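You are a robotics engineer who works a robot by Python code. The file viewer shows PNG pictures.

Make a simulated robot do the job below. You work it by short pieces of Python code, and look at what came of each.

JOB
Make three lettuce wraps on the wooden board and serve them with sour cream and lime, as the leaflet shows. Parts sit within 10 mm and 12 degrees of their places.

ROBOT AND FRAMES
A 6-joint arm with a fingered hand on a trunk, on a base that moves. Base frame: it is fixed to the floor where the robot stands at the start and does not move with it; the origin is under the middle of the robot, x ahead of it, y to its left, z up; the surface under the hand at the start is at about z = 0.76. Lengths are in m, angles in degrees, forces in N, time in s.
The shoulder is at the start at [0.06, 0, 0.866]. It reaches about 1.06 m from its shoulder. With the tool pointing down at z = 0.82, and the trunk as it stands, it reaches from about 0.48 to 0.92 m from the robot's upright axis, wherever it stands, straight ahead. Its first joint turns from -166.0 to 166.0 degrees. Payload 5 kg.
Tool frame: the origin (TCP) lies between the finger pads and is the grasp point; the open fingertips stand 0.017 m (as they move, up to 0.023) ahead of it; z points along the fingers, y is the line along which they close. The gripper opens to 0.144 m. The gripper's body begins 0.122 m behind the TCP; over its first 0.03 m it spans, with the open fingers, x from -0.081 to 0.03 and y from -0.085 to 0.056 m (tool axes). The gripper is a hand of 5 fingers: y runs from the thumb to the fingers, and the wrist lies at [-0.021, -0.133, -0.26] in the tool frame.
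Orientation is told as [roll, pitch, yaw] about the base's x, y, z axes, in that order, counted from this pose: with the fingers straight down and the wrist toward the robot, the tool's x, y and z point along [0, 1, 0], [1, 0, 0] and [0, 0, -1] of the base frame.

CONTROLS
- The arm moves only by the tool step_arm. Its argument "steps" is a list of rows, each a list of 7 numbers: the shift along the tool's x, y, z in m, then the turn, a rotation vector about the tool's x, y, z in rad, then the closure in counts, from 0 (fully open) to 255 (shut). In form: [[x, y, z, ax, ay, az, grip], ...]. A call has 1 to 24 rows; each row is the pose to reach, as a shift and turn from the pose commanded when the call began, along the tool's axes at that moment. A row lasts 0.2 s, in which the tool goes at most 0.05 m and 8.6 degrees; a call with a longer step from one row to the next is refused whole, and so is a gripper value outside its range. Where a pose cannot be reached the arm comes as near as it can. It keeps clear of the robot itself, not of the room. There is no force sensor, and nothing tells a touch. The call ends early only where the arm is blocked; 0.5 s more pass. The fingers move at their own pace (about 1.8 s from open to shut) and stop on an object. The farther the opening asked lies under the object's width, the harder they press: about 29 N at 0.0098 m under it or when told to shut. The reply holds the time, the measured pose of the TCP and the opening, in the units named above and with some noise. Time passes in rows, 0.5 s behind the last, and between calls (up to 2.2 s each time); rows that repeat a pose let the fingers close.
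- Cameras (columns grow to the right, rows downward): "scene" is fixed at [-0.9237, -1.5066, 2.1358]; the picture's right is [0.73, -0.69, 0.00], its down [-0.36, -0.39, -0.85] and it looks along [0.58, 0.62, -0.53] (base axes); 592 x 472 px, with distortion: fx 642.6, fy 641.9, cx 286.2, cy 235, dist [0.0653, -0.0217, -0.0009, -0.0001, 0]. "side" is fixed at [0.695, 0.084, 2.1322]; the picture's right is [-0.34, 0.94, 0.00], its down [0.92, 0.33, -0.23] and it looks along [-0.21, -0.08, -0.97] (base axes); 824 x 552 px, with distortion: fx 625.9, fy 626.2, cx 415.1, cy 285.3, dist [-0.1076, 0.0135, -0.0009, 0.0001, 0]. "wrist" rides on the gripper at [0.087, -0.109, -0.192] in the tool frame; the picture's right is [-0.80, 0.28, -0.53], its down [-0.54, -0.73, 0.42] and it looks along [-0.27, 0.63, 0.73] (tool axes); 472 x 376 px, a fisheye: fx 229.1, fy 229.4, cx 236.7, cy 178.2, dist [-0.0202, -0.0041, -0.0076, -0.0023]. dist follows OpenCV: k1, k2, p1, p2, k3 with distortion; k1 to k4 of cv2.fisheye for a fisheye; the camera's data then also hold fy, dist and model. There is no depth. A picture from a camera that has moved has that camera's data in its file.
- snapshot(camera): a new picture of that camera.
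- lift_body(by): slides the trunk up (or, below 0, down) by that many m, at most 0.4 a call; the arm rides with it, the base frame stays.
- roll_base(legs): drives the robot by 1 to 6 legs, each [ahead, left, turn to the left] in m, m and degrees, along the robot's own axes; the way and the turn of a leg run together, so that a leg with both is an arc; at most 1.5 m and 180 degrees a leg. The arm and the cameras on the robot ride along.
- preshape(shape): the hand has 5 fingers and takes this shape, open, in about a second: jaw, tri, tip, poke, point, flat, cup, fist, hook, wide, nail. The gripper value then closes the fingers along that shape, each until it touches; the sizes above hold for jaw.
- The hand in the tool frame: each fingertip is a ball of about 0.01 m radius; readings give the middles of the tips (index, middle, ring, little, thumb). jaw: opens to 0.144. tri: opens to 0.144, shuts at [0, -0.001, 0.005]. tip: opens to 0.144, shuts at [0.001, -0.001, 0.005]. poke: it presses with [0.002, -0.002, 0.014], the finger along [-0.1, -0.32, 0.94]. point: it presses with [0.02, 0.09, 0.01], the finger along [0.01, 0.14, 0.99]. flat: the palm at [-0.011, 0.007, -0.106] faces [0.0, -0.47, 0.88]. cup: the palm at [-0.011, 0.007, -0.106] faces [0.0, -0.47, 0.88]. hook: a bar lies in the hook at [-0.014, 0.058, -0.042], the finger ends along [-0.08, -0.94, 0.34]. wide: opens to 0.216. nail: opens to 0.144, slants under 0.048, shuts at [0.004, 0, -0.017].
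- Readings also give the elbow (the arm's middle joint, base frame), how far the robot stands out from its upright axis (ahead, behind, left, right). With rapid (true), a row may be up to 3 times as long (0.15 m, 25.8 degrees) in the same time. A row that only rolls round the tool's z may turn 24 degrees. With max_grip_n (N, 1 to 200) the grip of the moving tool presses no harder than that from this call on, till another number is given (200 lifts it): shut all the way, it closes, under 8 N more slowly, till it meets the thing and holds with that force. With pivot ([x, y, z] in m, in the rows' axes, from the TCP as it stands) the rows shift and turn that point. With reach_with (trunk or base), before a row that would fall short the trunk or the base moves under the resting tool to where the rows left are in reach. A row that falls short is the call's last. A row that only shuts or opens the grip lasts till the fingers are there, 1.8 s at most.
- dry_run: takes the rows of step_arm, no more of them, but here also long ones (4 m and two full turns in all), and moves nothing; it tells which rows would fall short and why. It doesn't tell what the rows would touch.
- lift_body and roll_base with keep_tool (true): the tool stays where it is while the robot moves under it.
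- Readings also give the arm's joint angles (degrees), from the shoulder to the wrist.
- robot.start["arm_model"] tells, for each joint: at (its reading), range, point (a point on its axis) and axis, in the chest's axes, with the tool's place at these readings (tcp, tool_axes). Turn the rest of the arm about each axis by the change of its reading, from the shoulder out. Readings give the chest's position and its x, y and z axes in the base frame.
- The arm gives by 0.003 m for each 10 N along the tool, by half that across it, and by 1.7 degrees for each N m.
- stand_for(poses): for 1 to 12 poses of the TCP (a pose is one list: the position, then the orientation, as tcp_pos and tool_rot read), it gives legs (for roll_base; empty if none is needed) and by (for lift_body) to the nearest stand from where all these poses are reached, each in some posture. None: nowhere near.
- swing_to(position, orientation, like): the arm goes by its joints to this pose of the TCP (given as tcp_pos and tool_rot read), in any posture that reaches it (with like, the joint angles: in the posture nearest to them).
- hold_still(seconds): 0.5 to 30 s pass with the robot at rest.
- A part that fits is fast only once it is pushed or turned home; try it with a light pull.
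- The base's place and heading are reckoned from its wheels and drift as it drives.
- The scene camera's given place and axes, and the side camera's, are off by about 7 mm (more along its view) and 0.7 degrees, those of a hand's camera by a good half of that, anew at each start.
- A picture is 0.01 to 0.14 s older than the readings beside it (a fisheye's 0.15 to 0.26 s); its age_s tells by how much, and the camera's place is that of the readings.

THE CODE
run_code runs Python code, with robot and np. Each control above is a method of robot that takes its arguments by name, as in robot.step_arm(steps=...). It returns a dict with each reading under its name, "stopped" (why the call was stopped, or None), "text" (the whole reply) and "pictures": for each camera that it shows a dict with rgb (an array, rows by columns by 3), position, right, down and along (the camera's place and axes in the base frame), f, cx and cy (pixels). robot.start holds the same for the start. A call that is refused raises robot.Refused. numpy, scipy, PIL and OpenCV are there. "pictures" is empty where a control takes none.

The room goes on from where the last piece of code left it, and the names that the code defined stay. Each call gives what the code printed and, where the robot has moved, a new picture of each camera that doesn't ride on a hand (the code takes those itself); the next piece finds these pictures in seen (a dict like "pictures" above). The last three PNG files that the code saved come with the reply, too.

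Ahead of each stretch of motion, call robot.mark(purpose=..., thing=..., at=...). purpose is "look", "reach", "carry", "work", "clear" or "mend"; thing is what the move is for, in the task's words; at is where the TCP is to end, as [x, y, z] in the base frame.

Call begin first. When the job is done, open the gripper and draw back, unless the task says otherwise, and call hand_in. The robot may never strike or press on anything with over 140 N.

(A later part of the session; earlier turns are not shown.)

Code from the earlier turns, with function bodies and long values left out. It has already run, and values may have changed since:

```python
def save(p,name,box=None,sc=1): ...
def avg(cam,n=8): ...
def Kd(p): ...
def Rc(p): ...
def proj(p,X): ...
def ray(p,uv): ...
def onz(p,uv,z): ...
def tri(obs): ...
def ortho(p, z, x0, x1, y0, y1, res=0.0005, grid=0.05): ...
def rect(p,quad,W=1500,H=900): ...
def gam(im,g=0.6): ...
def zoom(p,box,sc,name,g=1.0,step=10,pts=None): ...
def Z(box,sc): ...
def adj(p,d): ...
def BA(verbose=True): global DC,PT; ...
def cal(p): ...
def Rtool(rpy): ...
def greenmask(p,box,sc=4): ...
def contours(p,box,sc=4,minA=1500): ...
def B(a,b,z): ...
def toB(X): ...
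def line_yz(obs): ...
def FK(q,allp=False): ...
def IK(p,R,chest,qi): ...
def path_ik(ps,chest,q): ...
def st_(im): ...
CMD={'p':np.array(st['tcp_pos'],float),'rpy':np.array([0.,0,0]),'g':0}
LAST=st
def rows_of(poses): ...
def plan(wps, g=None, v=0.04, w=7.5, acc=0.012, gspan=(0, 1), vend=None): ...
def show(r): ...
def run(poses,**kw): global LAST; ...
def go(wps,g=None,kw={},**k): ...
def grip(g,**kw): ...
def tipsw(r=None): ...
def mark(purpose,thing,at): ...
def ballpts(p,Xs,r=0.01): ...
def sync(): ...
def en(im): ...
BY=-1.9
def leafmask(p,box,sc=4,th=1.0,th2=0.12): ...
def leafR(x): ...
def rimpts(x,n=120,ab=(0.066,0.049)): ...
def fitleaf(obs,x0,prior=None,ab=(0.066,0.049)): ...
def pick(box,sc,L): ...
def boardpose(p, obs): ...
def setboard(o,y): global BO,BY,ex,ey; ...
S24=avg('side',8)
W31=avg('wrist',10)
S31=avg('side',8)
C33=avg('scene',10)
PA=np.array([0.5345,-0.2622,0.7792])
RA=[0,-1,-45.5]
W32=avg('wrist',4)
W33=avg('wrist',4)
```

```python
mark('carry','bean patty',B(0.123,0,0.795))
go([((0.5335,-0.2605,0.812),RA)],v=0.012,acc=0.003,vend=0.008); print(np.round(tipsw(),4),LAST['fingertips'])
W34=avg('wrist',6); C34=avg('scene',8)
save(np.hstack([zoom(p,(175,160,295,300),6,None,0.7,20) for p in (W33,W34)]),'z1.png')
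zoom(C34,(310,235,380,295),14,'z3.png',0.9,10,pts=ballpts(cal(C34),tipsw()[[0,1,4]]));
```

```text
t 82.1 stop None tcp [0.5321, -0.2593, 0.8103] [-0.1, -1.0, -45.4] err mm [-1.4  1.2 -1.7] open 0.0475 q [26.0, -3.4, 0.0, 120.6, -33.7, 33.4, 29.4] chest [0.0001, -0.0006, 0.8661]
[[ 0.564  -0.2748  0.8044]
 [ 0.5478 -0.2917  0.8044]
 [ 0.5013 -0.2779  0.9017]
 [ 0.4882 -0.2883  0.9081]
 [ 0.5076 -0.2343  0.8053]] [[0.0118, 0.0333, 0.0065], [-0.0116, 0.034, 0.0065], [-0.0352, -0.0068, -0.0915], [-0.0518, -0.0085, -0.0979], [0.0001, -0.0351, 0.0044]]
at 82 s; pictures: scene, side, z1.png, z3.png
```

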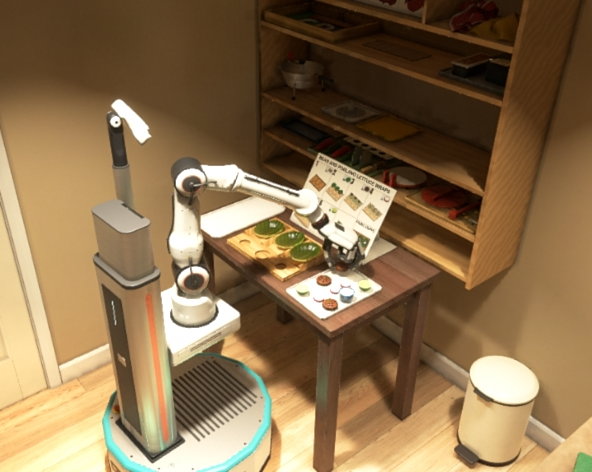

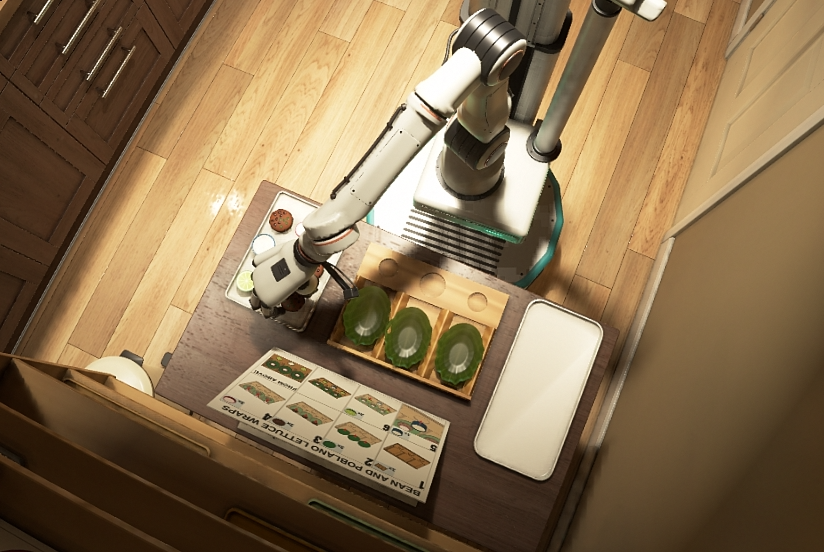

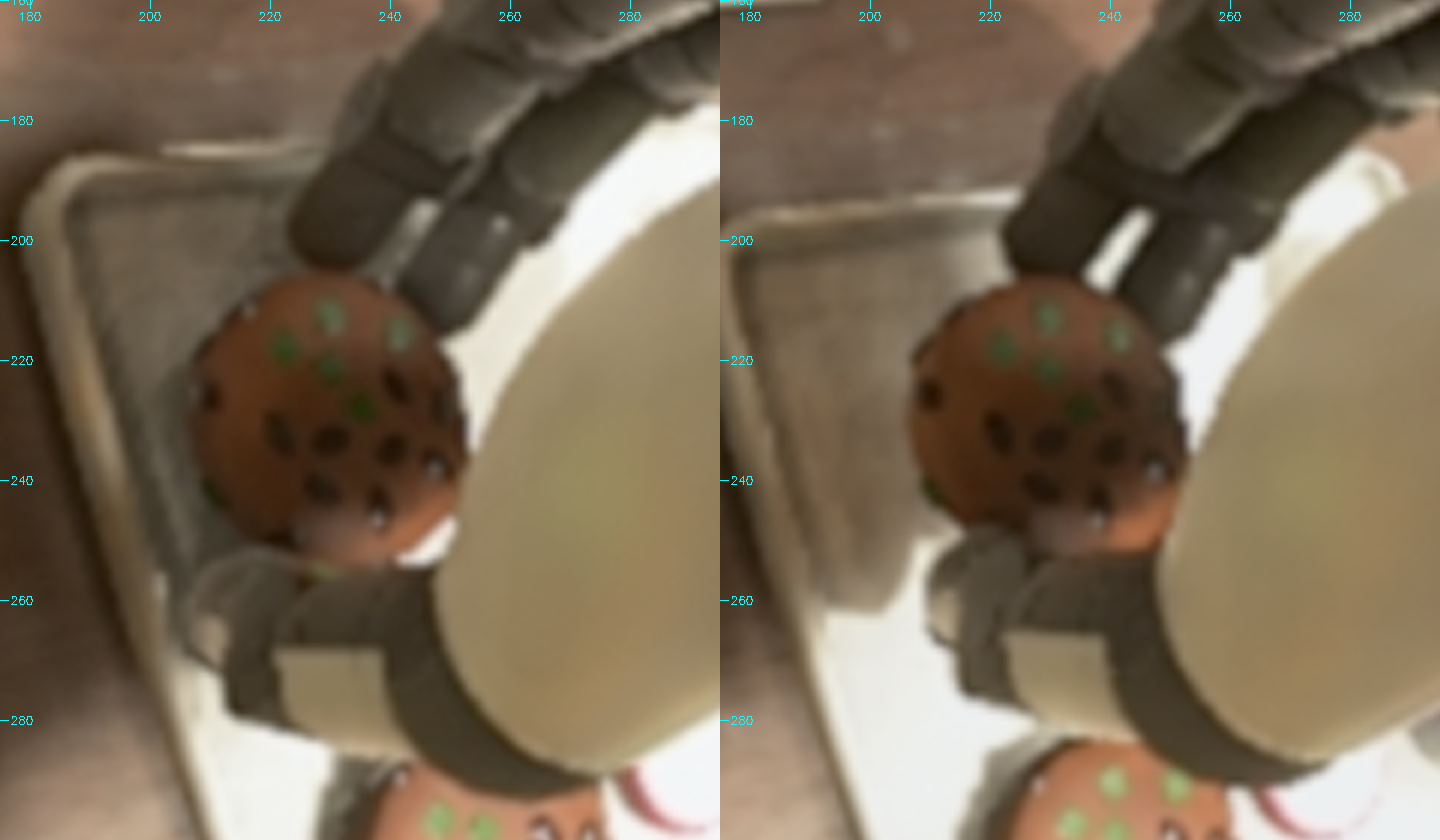

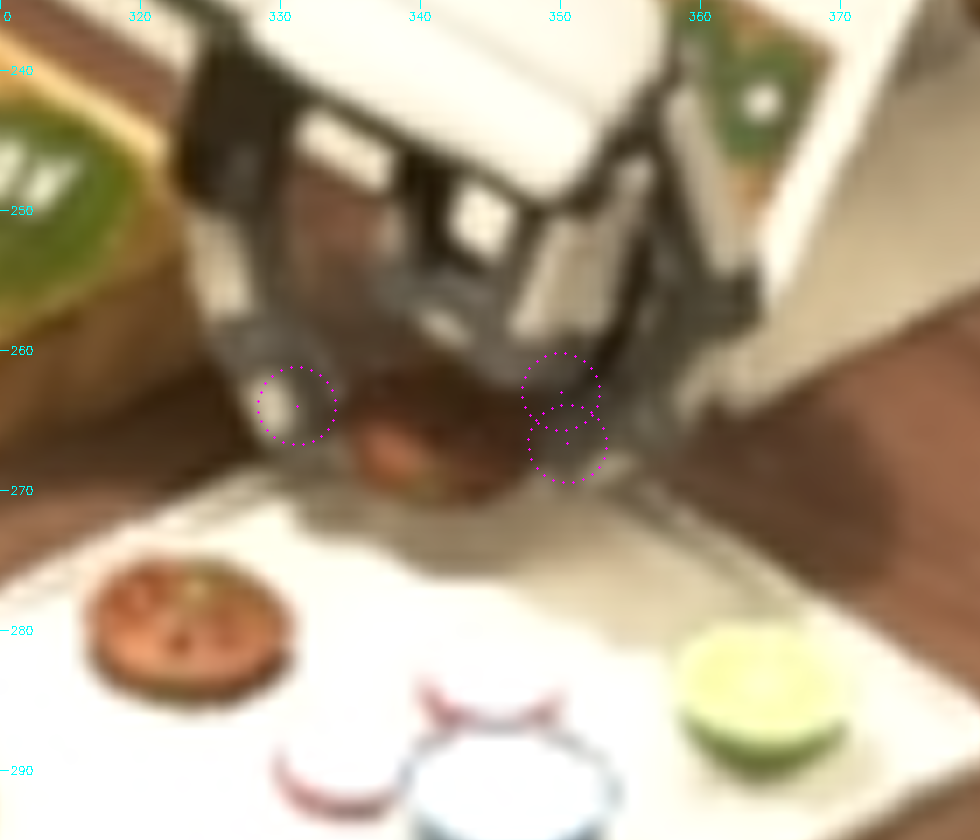

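```python
tg=B(0.1315,-0.009,0.815)
pl=plan([((0.531,-0.235,0.835),[0,-1,-41]),((0.527,-0.06,0.84),[0,-1,-9]),(tg+[0,-0.003,0.012],[0,-1,BY]),(tg,[0,-1,BY])],v=0.04,w=7.5,acc=0.01,vend=0.006)
print(len(pl)); run(pl); print(np.round(toB(tipsw()),4),LAST['fingertips'])
W35=avg('wrist',8); C35=avg('scene',6)
zoom(W35,(130,140,310,330),5,'z1.png',0.6,20);
save(gam(np.hstack([ortho(cal(W35),z,0.43,0.62,-0.07,0.08,0.0003) for z in (0.7985,LAST['tcp_pos'][2]-0.0038)]),0.6),'z2.png')
```

```text
12
t 84.8 stop None tcp [0.5249, 0.0038, 0.8144] [0.0, -0.9, -2.1] err mm [-0.4  1.4 -0.6] open 0.0475 q [2.5, -15.8, 0.0, 131.8, -6.9, 30.3, -8.6] chest [0.0, -0.0002, 0.8661]
[[ 0.1645  0.0041  0.8084]
 [ 0.165  -0.0193  0.8084]
 [ 0.1226 -0.0427  0.9058]
 [ 0.1207 -0.0593  0.9122]
 [ 0.0969 -0.0059  0.8103]] [[0.0118, 0.0333, 0.0065], [-0.0116, 0.034, 0.0065], [-0.0352, -0.0068, -0.0915], [-0.0518, -0.0085, -0.0979], [0.0015, -0.0342, 0.0036]]
at 85 s; pictures: scene, side, z1.png, z2.png
```

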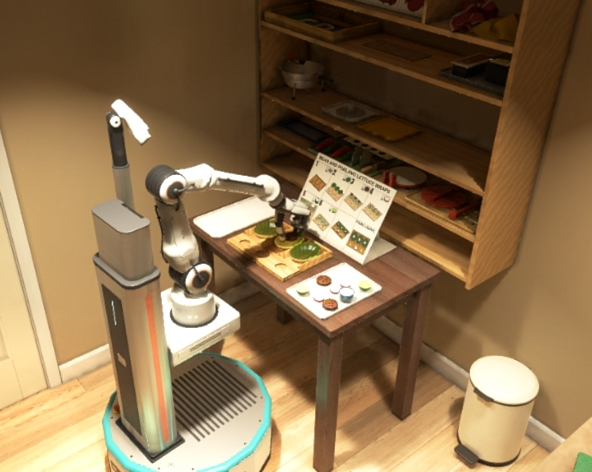

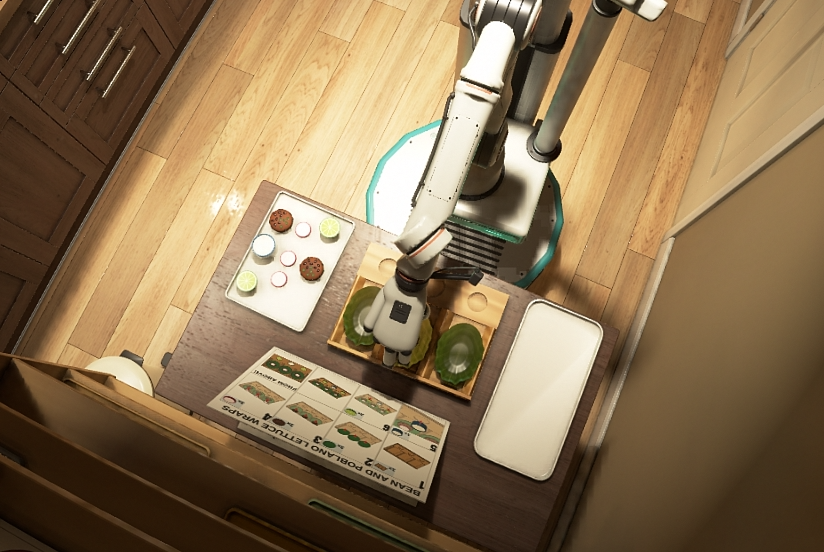

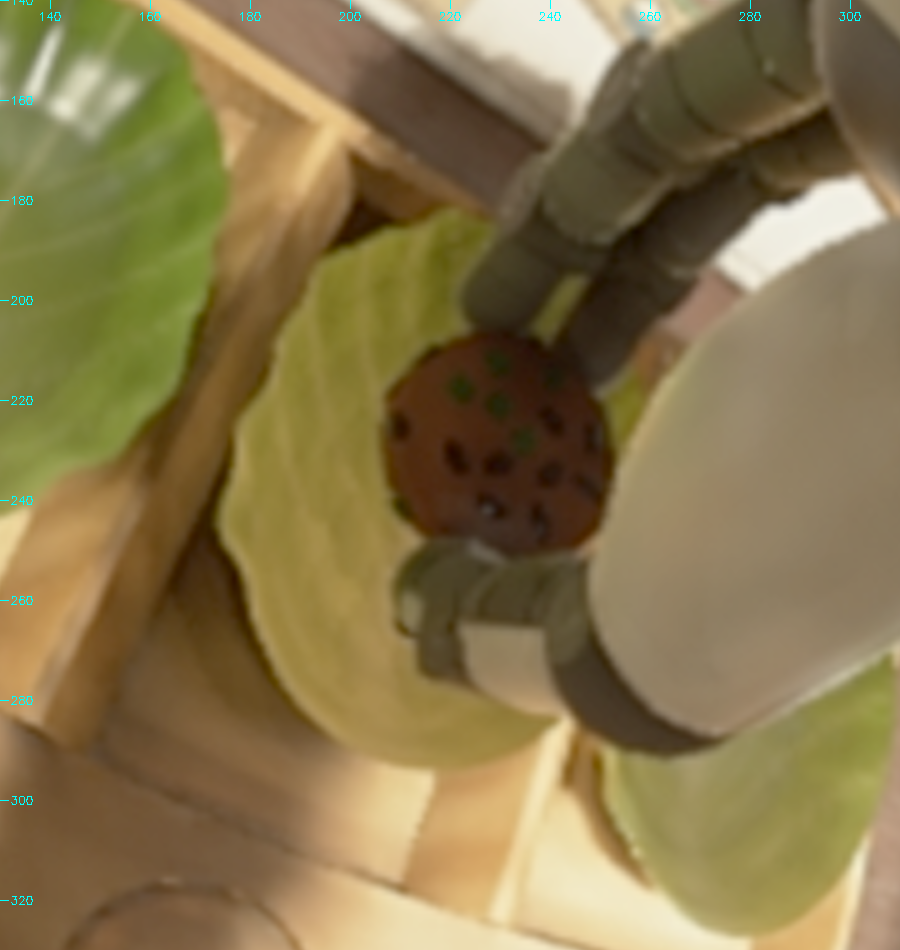

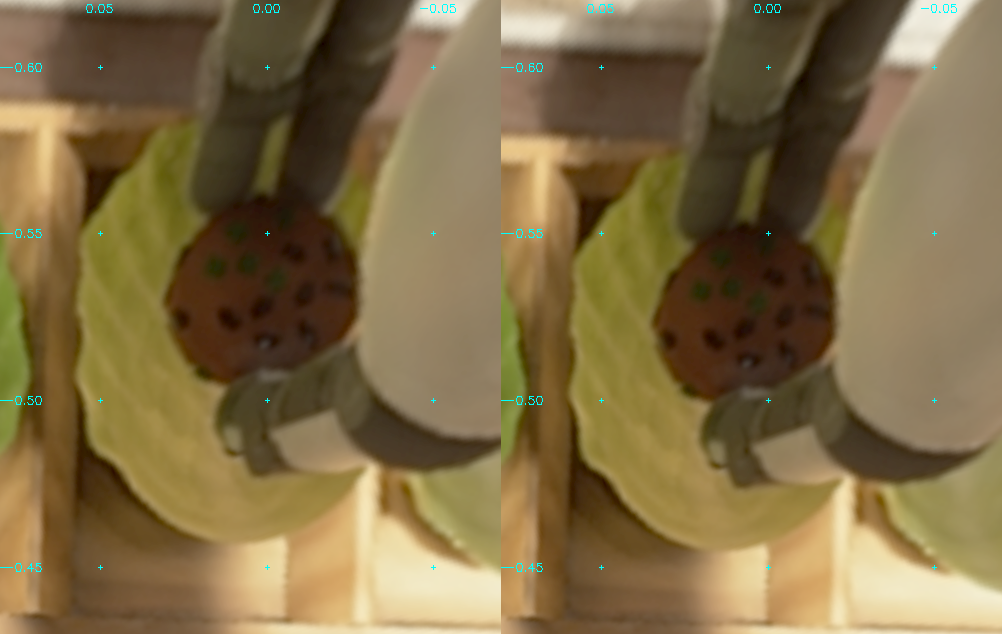

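```python
S35=avg('side',8)
save(gam(np.hstack([ortho(cal(p),0.7985,0.42,0.62,-0.06,0.09,0.00032) for p in (S31,S35,W35)]),0.7),'z2.png')
save(gam(np.hstack([ortho(cal(p),0.789,0.36,0.62,0.0,0.19,0.0004) for p in (S35,W35)]),0.8),'z1.png')
```

```text
at 85 s; pictures: z2.png, z1.png
```

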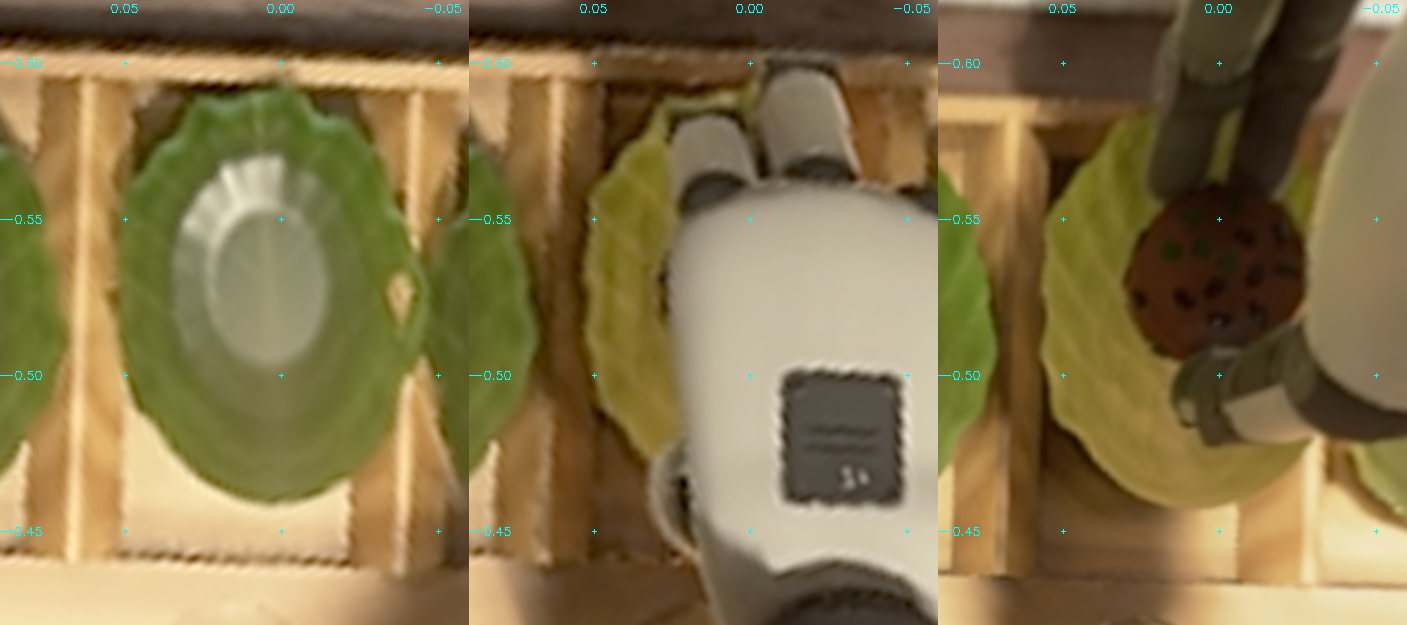

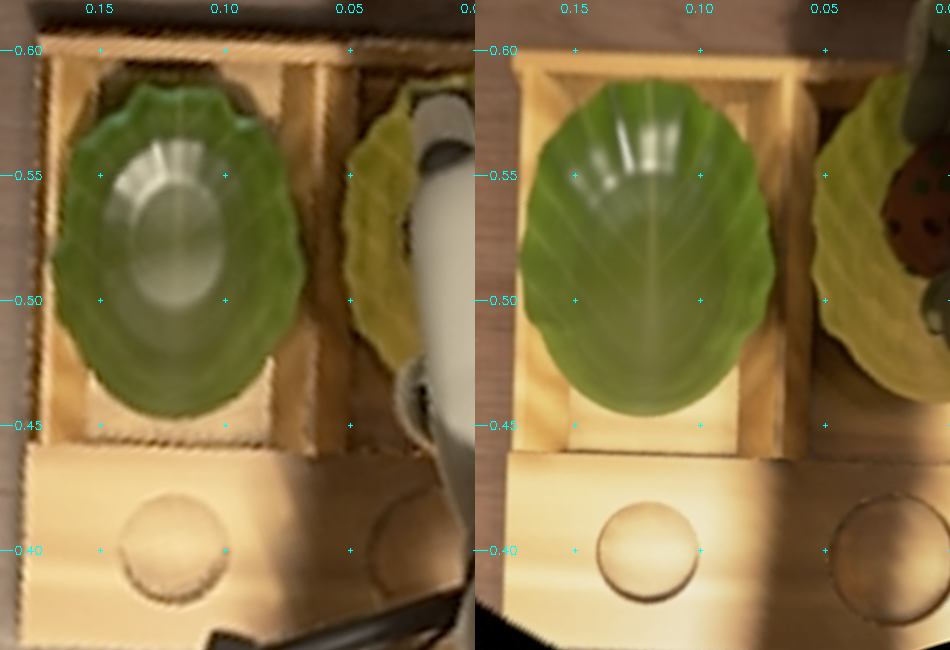

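```python
sync()
RP=[0,-1,BY]; P=np.array([0.5245,0.0032,0.7985])
go([(P,RP)],v=0.008,acc=0.004,vend=0.002); print(np.round(toB(tipsw()),4),LAST['fingertips'])
W36=avg('wrist',6)
save(gam(np.hstack([ortho(cal(p),0.793,0.42,0.62,-0.06,0.09,0.00032) for p in (W35,W36)]),0.6),'z2.png')
```

```text
t 86.1 stop None tcp [0.5255, 0.0037, 0.7992] [-0.2, -1.3, -1.5] err mm [1.  0.5 0.7] open 0.0475 q [2.5, -15.0, 0.0, 133.5, -5.8, 26.8, -8.5] chest [-0.0001, -0.0002, 0.8662]
[[ 0.165   0.0043  0.7934]
 [ 0.1658 -0.0191  0.7935]
 [ 0.1229 -0.0426  0.8906]
 [ 0.1212 -0.0592  0.8971]
 [ 0.0975 -0.0063  0.7948]] [[0.0118, 0.0333, 0.0065], [-0.0116, 0.034, 0.0065], [-0.0352, -0.0068, -0.0915], [-0.0518, -0.0085, -0.0979], [0.0015, -0.0342, 0.0036]]
at 86 s; pictures: scene, side, z2.png
```

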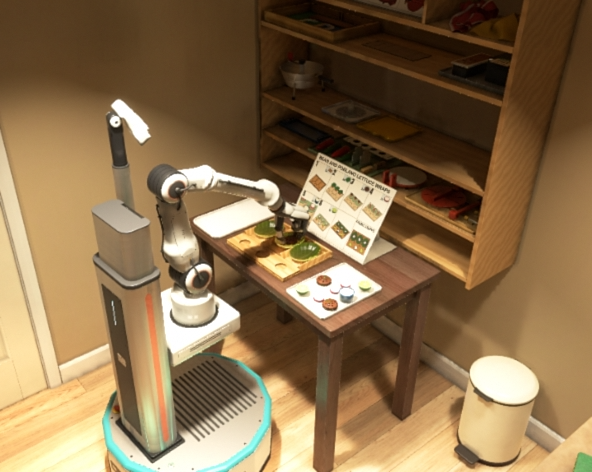

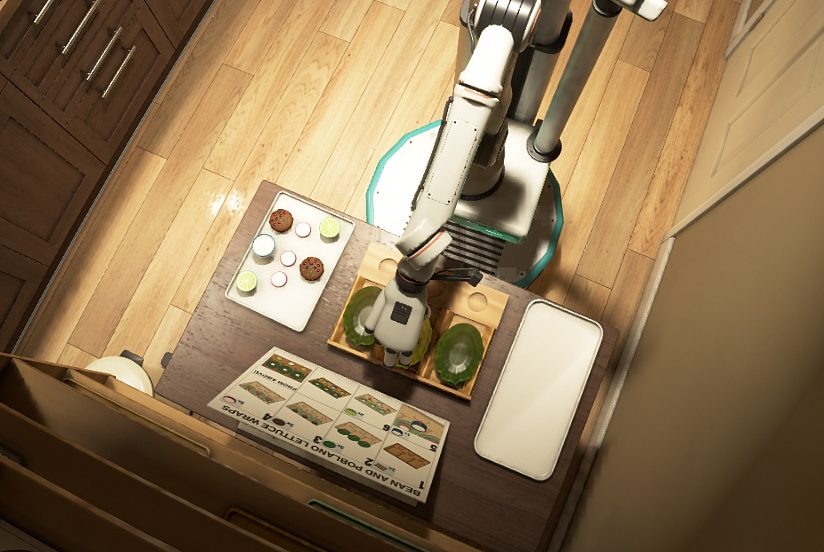

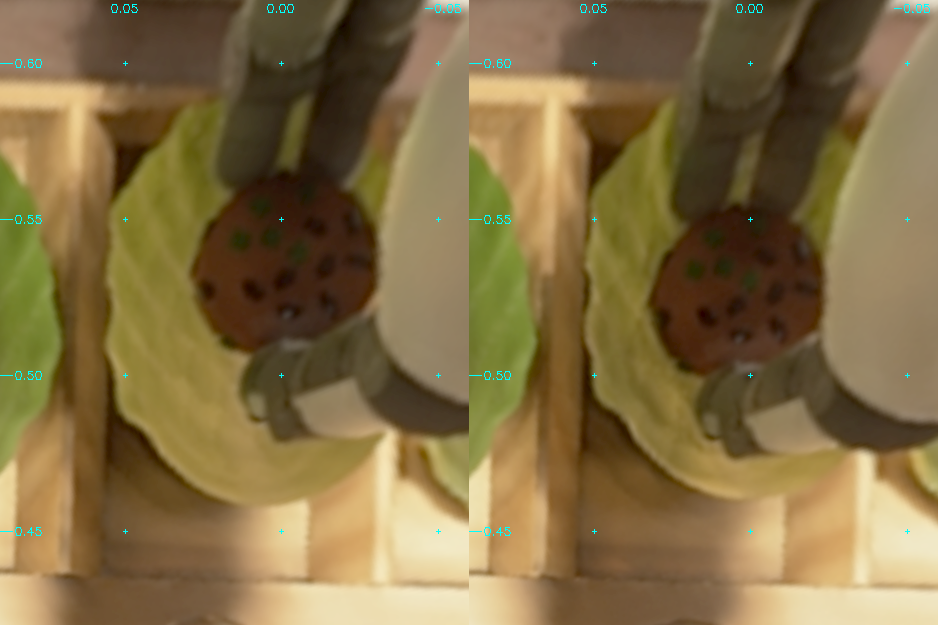

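```python
P=B(0.120,0.0005,0.7978)
mark('mend','lettuce leaf',P)
go([(P,RP)],v=0.004,acc=0.002,vend=0.002); print(np.round(toB(tipsw()),4),LAST['fingertips'])
W37=avg('wrist',6); S37=avg('side',6)
save(gam(np.hstack([ortho(cal(p),0.793,0.42,0.62,-0.06,0.09,0.00032) for p in (W36,W37,S37)]),0.6),'z2.png')
```

```text
t 87.5 stop None tcp [0.5141, 0.0106, 0.7971] [-0.2, -1.4, -1.5] err mm [-0.1 -1.6 -0.7] open 0.0475 q [0.9, -16.9, 0.0, 135.3, -8.3, 26.9, -5.0] chest [-0.0001, -0.0002, 0.8662]
[[ 1.534e-01  1.080e-02  7.914e-01]
 [ 1.542e-01 -1.250e-02  7.915e-01]
 [ 1.112e-01 -3.600e-02  8.885e-01]
 [ 1.094e-01 -5.260e-02  8.949e-01]
 [ 8.590e-02  2.000e-04  7.927e-01]] [[0.0118, 0.0333, 0.0065], [-0.0116, 0.034, 0.0065], [-0.0352, -0.0068, -0.0915], [-0.0518, -0.0085, -0.0979], [0.0015, -0.0342, 0.0036]]
at 88 s; pictures: scene, side, z2.png
```

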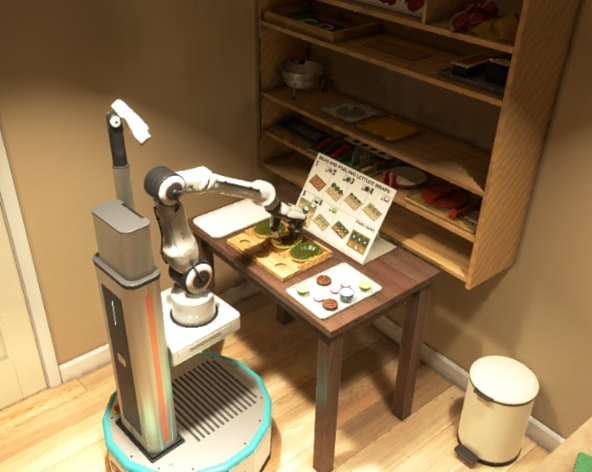

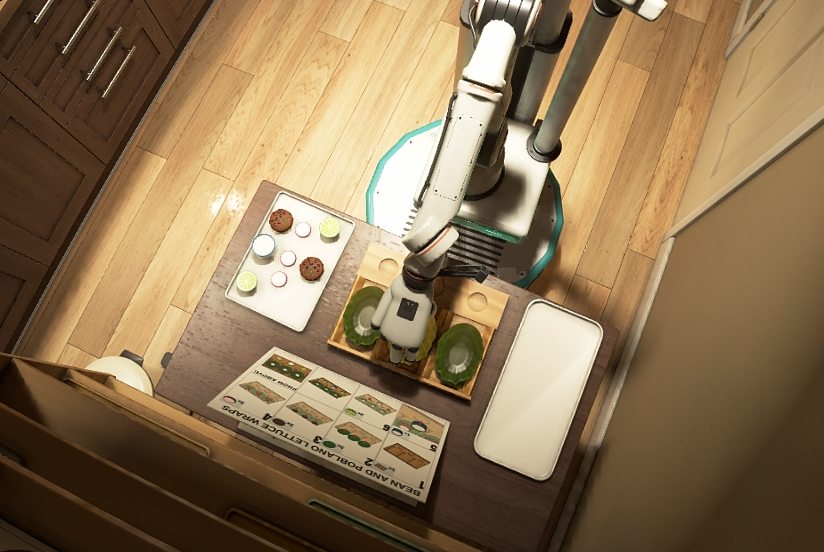

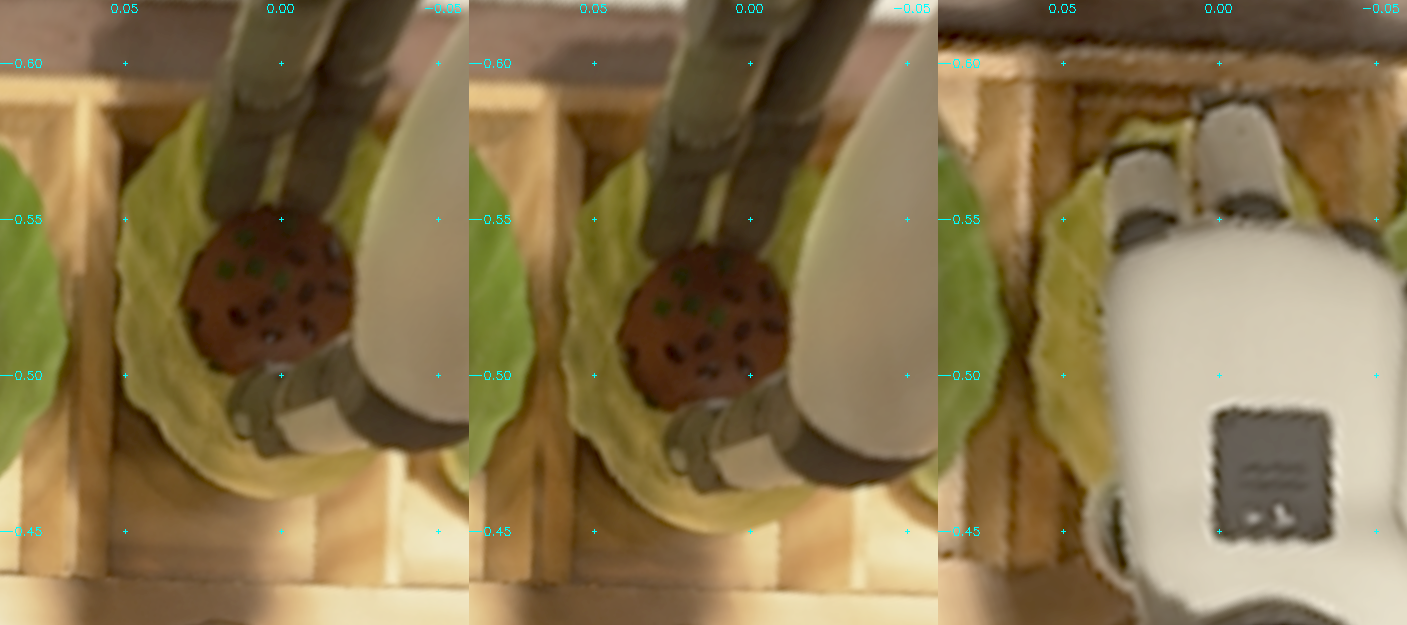

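```python
mark('clear','bean patty',CMD['p']+[0,0,0.04])
P=CMD['p'].copy()
run([(P+[0,0,0.0005],RP,170),(P+[0,0,0.002],RP,156),(P+[0,0,0.004],RP,148)])
W38=avg('wrist',4)
PB=np.array([0.4500,-0.2530,0.7835]); RB=[0,-1,-3]
mark('reach','bean patty',PB)
pl=plan([(P+[0,-0.002,0.035],RP),((0.49,-0.10,0.85),RB),((0.453,-0.235,0.835),RB),(PB+[0,0,0.025],RB)],g=142,v=0.04,acc=0.01,vend=0.008)
print(len(pl),robot.dry_run(steps=rows_of(pl))['text'])
run(pl); print(np.round(tipsw(),4))
W39=avg('wrist',8); S39=avg('side',8)
save(gam(ortho(cal(S39),0.793,0.35,0.62,-0.17,0.2,0.0003),0.9),'z2.png')
save(gam(np.hstack([ortho(cal(p),0.777,0.31,0.54,-0.42,-0.19,0.0004) for p in (S35,W39)]),1.1),'z3.png')
```

```text
t 88.6 stop None tcp [0.5146, 0.0128, 0.8013] [-0.2, -1.3, -1.5] err mm [ 0.4  0.6 -0.5] open 0.0581 q [0.8, -17.1, 0.0, 134.9, -8.5, 27.7, -5.1] chest [-0.0002, -0.0001, 0.8662]
12 every row is in reach
fingertips at the last pose, as now bent (base frame): [[0.492, -0.244, 0.802], [0.491, -0.268, 0.803], [0.441, -0.288, 0.894], [0.436, -0.305, 0.902], [0.411, -0.252, 0.803]]
t 91.4 stop None tcp [0.4507, -0.2554, 0.8063] [0.2, -1.2, -2.7] err mm [ 0.7 -2.4 -2.2] open 0.0638 q [47.1, -8.2, 0.0, 126.1, 29.2, 47.5, -83.8] chest [-0.0001, -0.0007, 0.8662]
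[[ 0.4933 -0.2454  0.8017]
 [ 0.4914 -0.268   0.8014]
 [ 0.4373 -0.2915  0.8848]
 [ 0.4347 -0.3069  0.8935]
 [ 0.4082 -0.2539  0.8015]]
at 91 s; pictures: scene, side, z2.png, z3.png
```

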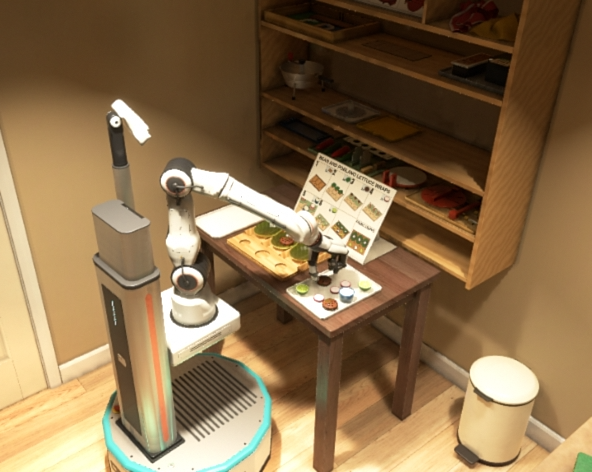

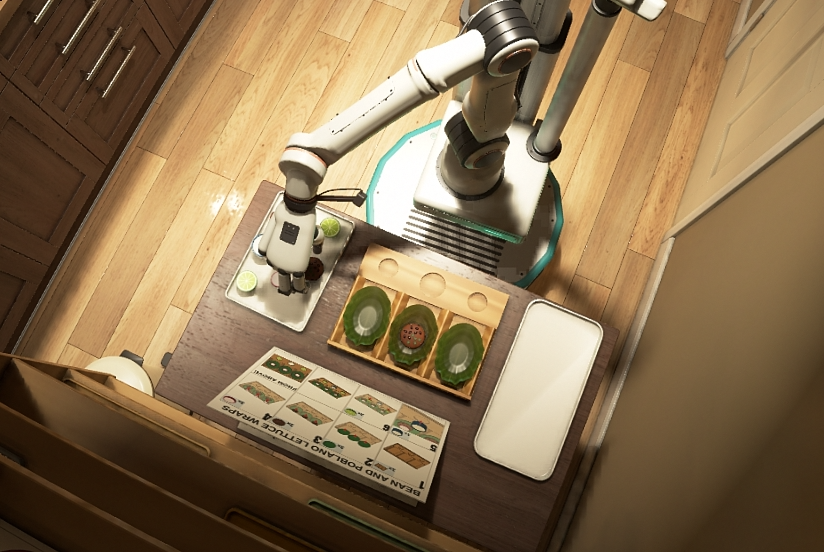

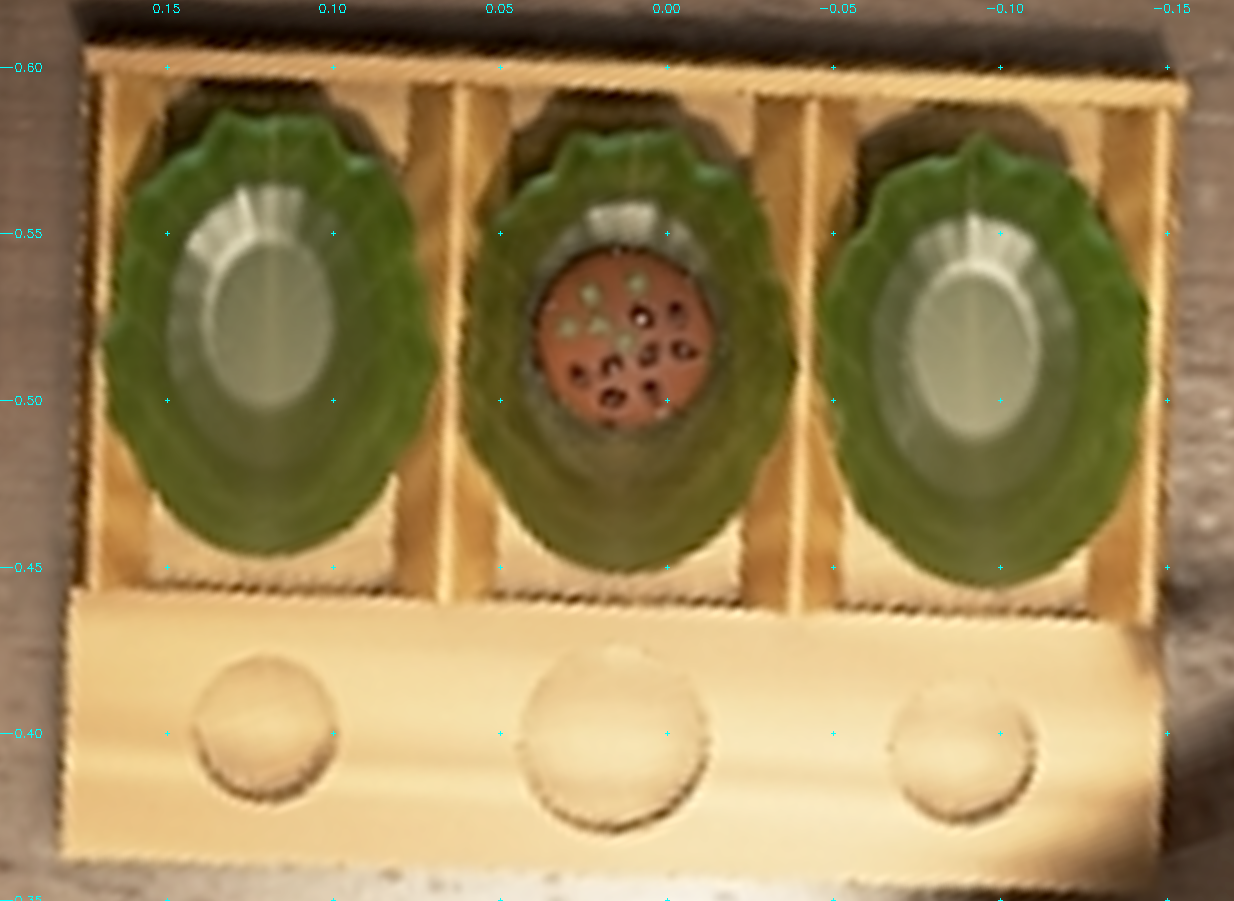

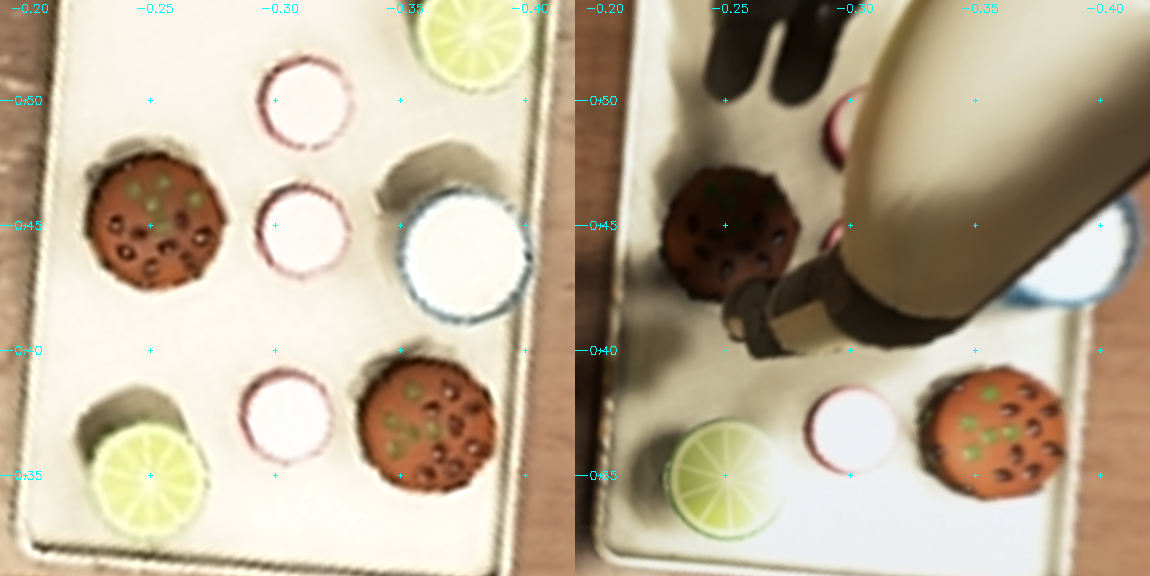

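```python
sync()
PB=np.array([0.4480,-0.2525,0.7830])
go([(PB,RB)],v=0.012,acc=0.006,vend=0.003); print(np.round(tipsw(),4),LAST['fingertips'])
W40=avg('wrist',4)
grip(200,max_grip_n=5); print(np.round(tipsw(),4),LAST['fingertips'])
W41=avg('wrist',4)
save(np.hstack([zoom(p,(175,160,295,300),6,None,0.7,20) for p in (W40,W41)]),'z1.png')
```

```text
t 92.8 stop None tcp [0.4476, -0.2518, 0.7837] [-0.3, -0.8, -3.1] err mm [-0.4  0.7  0.7] open 0.0638 q [46.5, -7.6, 0.0, 128.8, 32.0, 43.6, -84.9] chest [-0.0001, -0.0007, 0.8662]
[[ 0.4903 -0.2421  0.7787]
 [ 0.4881 -0.2647  0.7786]
 [ 0.4346 -0.2871  0.8626]
 [ 0.4319 -0.3025  0.8714]
 [ 0.4051 -0.25    0.7792]] [[0.012, 0.042, 0.0055], [-0.0107, 0.0411, 0.0057], [-0.0364, -0.01, -0.0789], [-0.0519, -0.0117, -0.0876], [-0.0005, -0.0426, 0.0039]]
t 93.9 stop None tcp [0.4476, -0.2519, 0.7837] [-0.3, -0.8, -3.1] err mm [-0.4  0.6  0.7] open 0.0488 q [46.5, -7.6, 0.0, 128.8, 32.0, 43.6, -84.9] chest [-0.0001, -0.0007, 0.8661]
[[ 0.4801 -0.2413  0.7789]
 [ 0.4795 -0.2654  0.7789]
 [ 0.4349 -0.2861  0.8678]
 [ 0.4329 -0.3015  0.877 ]
 [ 0.4108 -0.2497  0.7794]] [[0.0124, 0.0318, 0.0052], [-0.0117, 0.0325, 0.0053], [-0.0353, -0.0097, -0.0841], [-0.0508, -0.0107, -0.0932], [0.0002, -0.0369, 0.0038]]
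at 94 s; pictures: scene, side, z1.png
```

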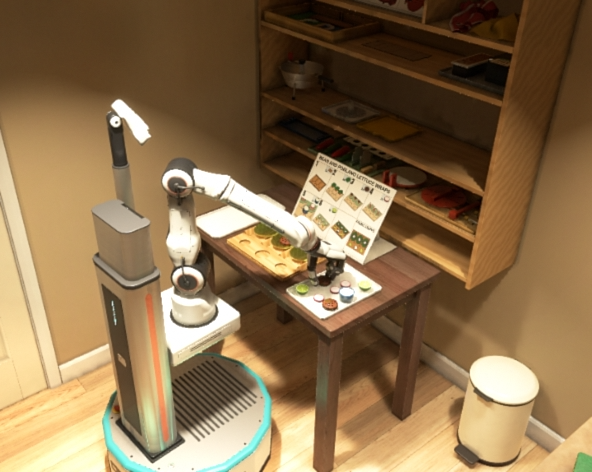

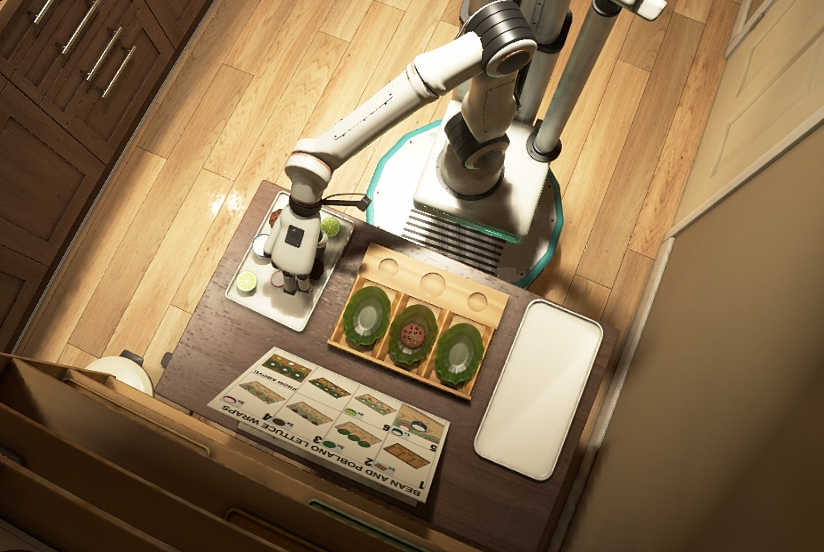

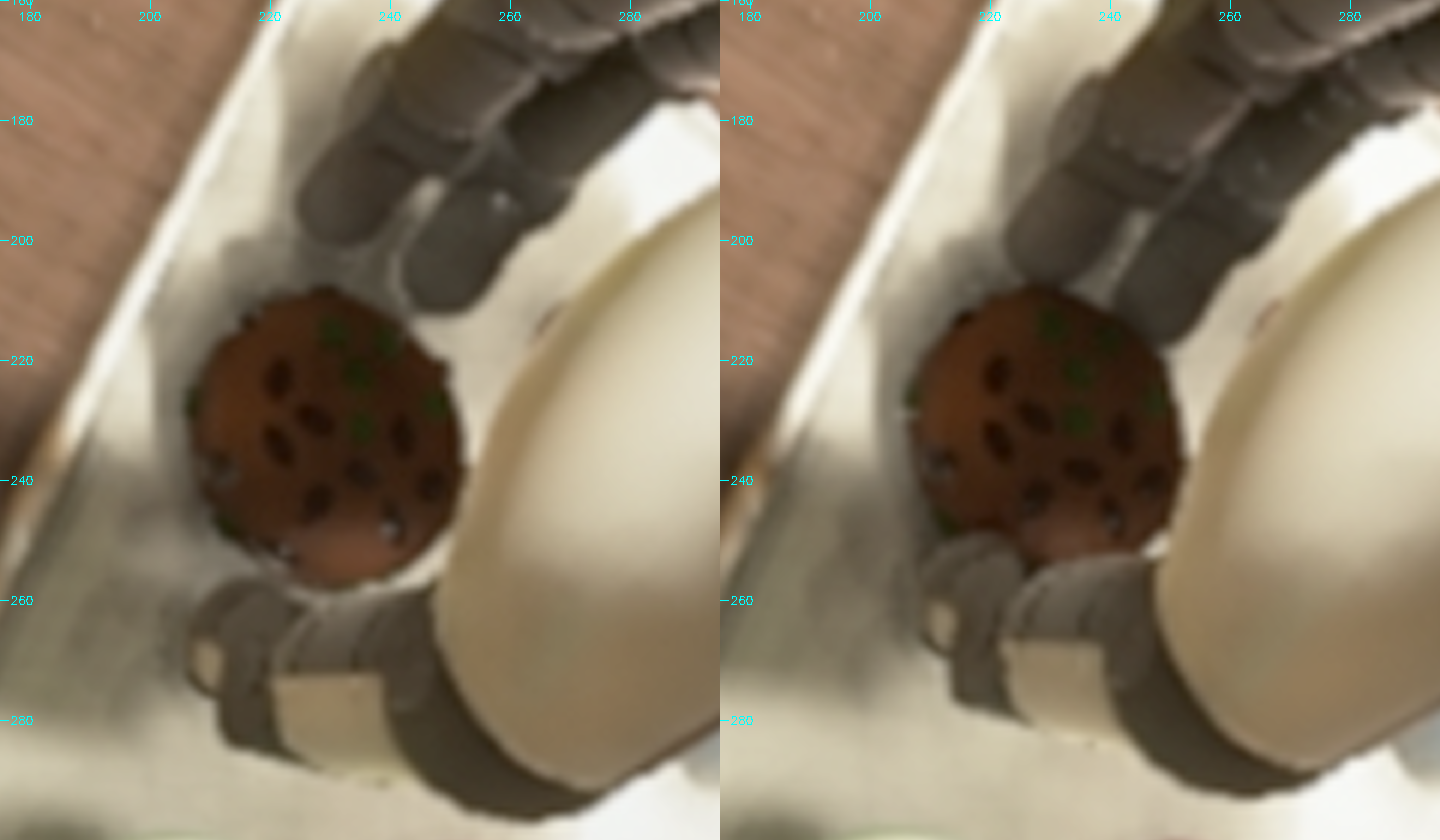

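```python
mark('carry','bean patty',B(0.121,0.1065,0.801))
go([(PB+[0.001,0.002,0.03],RB)],v=0.012,acc=0.003,vend=0.008); print(np.round(tipsw(),4),LAST['fingertips'])
W42=avg('wrist',6)
save(np.hstack([zoom(p,(175,160,295,300),6,None,0.7,20) for p in (W41,W42)]),'z1.png')
```

```text
t 95.4 stop None tcp [0.4498, -0.2475, 0.8133] [-0.3, -0.8, -3.1] err mm [0.8 3.  0.3] open 0.048 q [46.1, -9.9, 0.0, 126.5, 27.0, 47.4, -80.6] chest [-0.0001, -0.0007, 0.8661]
[[ 0.4809 -0.2374  0.8084]
 [ 0.4817 -0.261   0.8085]
 [ 0.4386 -0.2816  0.9047]
 [ 0.4378 -0.2995  0.9112]
 [ 0.413  -0.2453  0.809 ]] [[0.0118, 0.0304, 0.0053], [-0.0117, 0.0325, 0.0053], [-0.0351, -0.0081, -0.0913], [-0.0531, -0.0078, -0.0977], [0.0002, -0.0369, 0.0038]]
at 95 s; pictures: scene, side, z1.png
```

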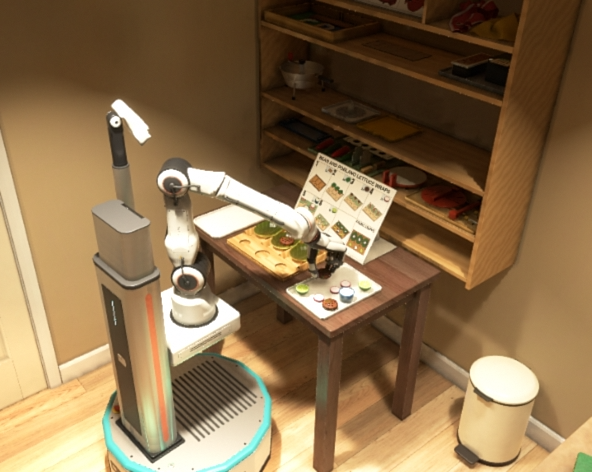

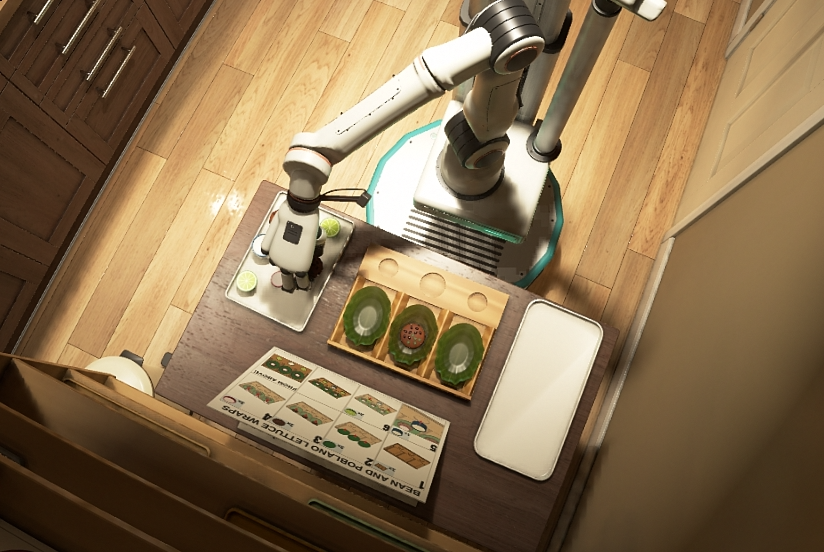

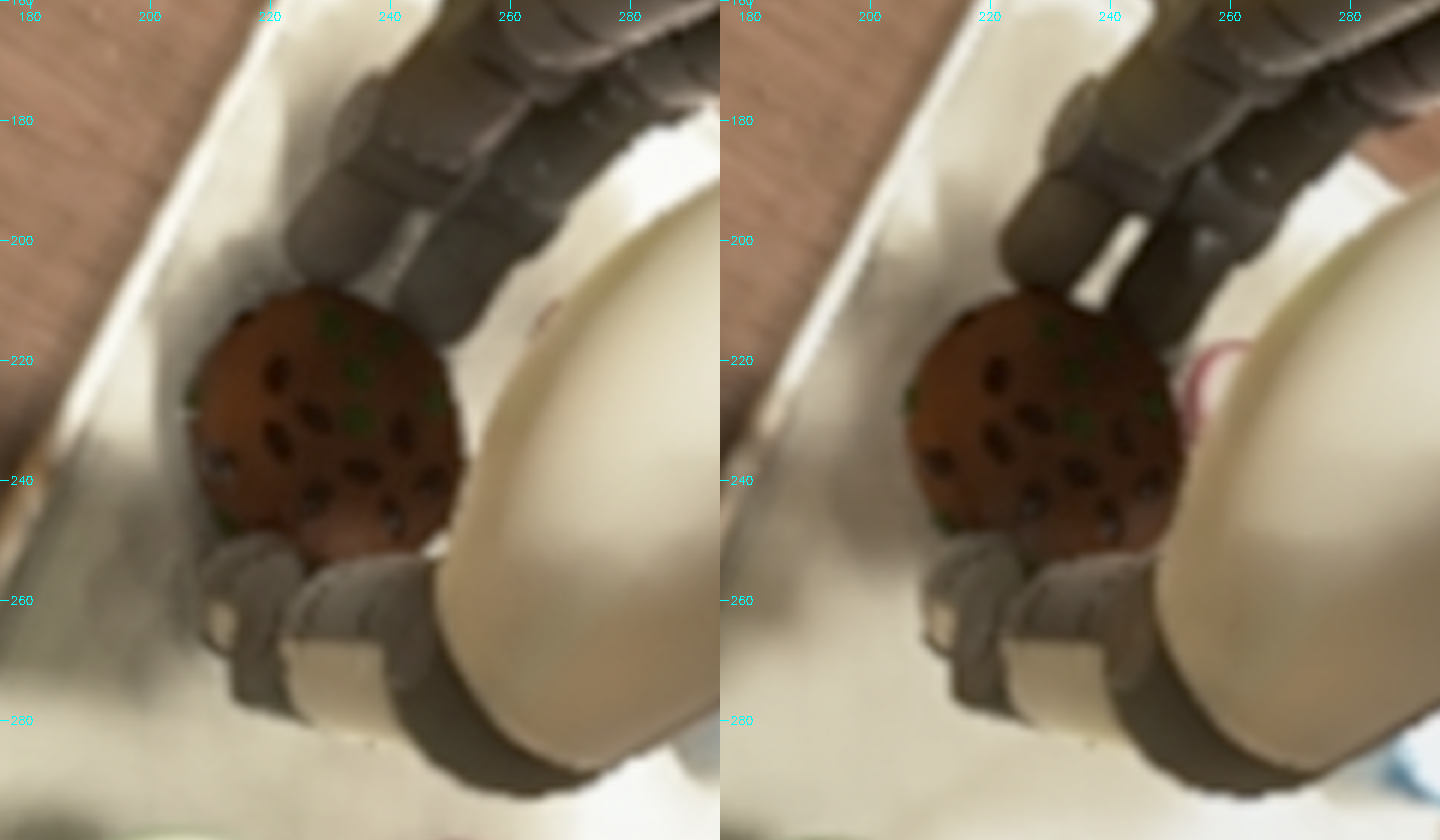

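```python
tg=B(0.120,0.106,0.818)
pl=plan([((0.457,-0.215,0.838),RB),((0.51,0.05,0.845),RP),(tg+[0,-0.003,0.012],RP),(tg,RP)],v=0.04,acc=0.01,vend=0.006)
print(len(pl)); run(pl); print(np.round(toB(tipsw()),4),LAST['fingertips'])
W43=avg('wrist',8)
save(gam(np.hstack([ortho(cal(S39),0.793,0.43,0.62,0.04,0.19,0.00032)]+[ortho(cal(W43),z,0.43,0.62,0.04,0.19,0.00032) for z in (0.793,LAST['tcp_pos'][2]-0.0065)]),0.6),'z2.png')
```

```text
15
t 99.1 stop None tcp [0.5183, 0.119, 0.8177] [-0.1, -0.8, -1.8] err mm [ 0.8  1.3 -0.3] open 0.048 q [-17.8, -14.5, 0.0, 130.1, -33.3, 35.3, 27.8] chest [-0.0002, 0.0001, 0.866]
[[0.1512 0.1192 0.8128]
 [0.1533 0.0957 0.8129]
 [0.1114 0.0724 0.9089]
 [0.1116 0.0544 0.9154]
 [0.0839 0.1076 0.8134]] [[0.0118, 0.0304, 0.0053], [-0.0117, 0.0325, 0.0053], [-0.0351, -0.0081, -0.0913], [-0.0531, -0.0078, -0.0977], [0.0002, -0.0369, 0.0038]]
at 99 s; pictures: scene, side, z2.png
```

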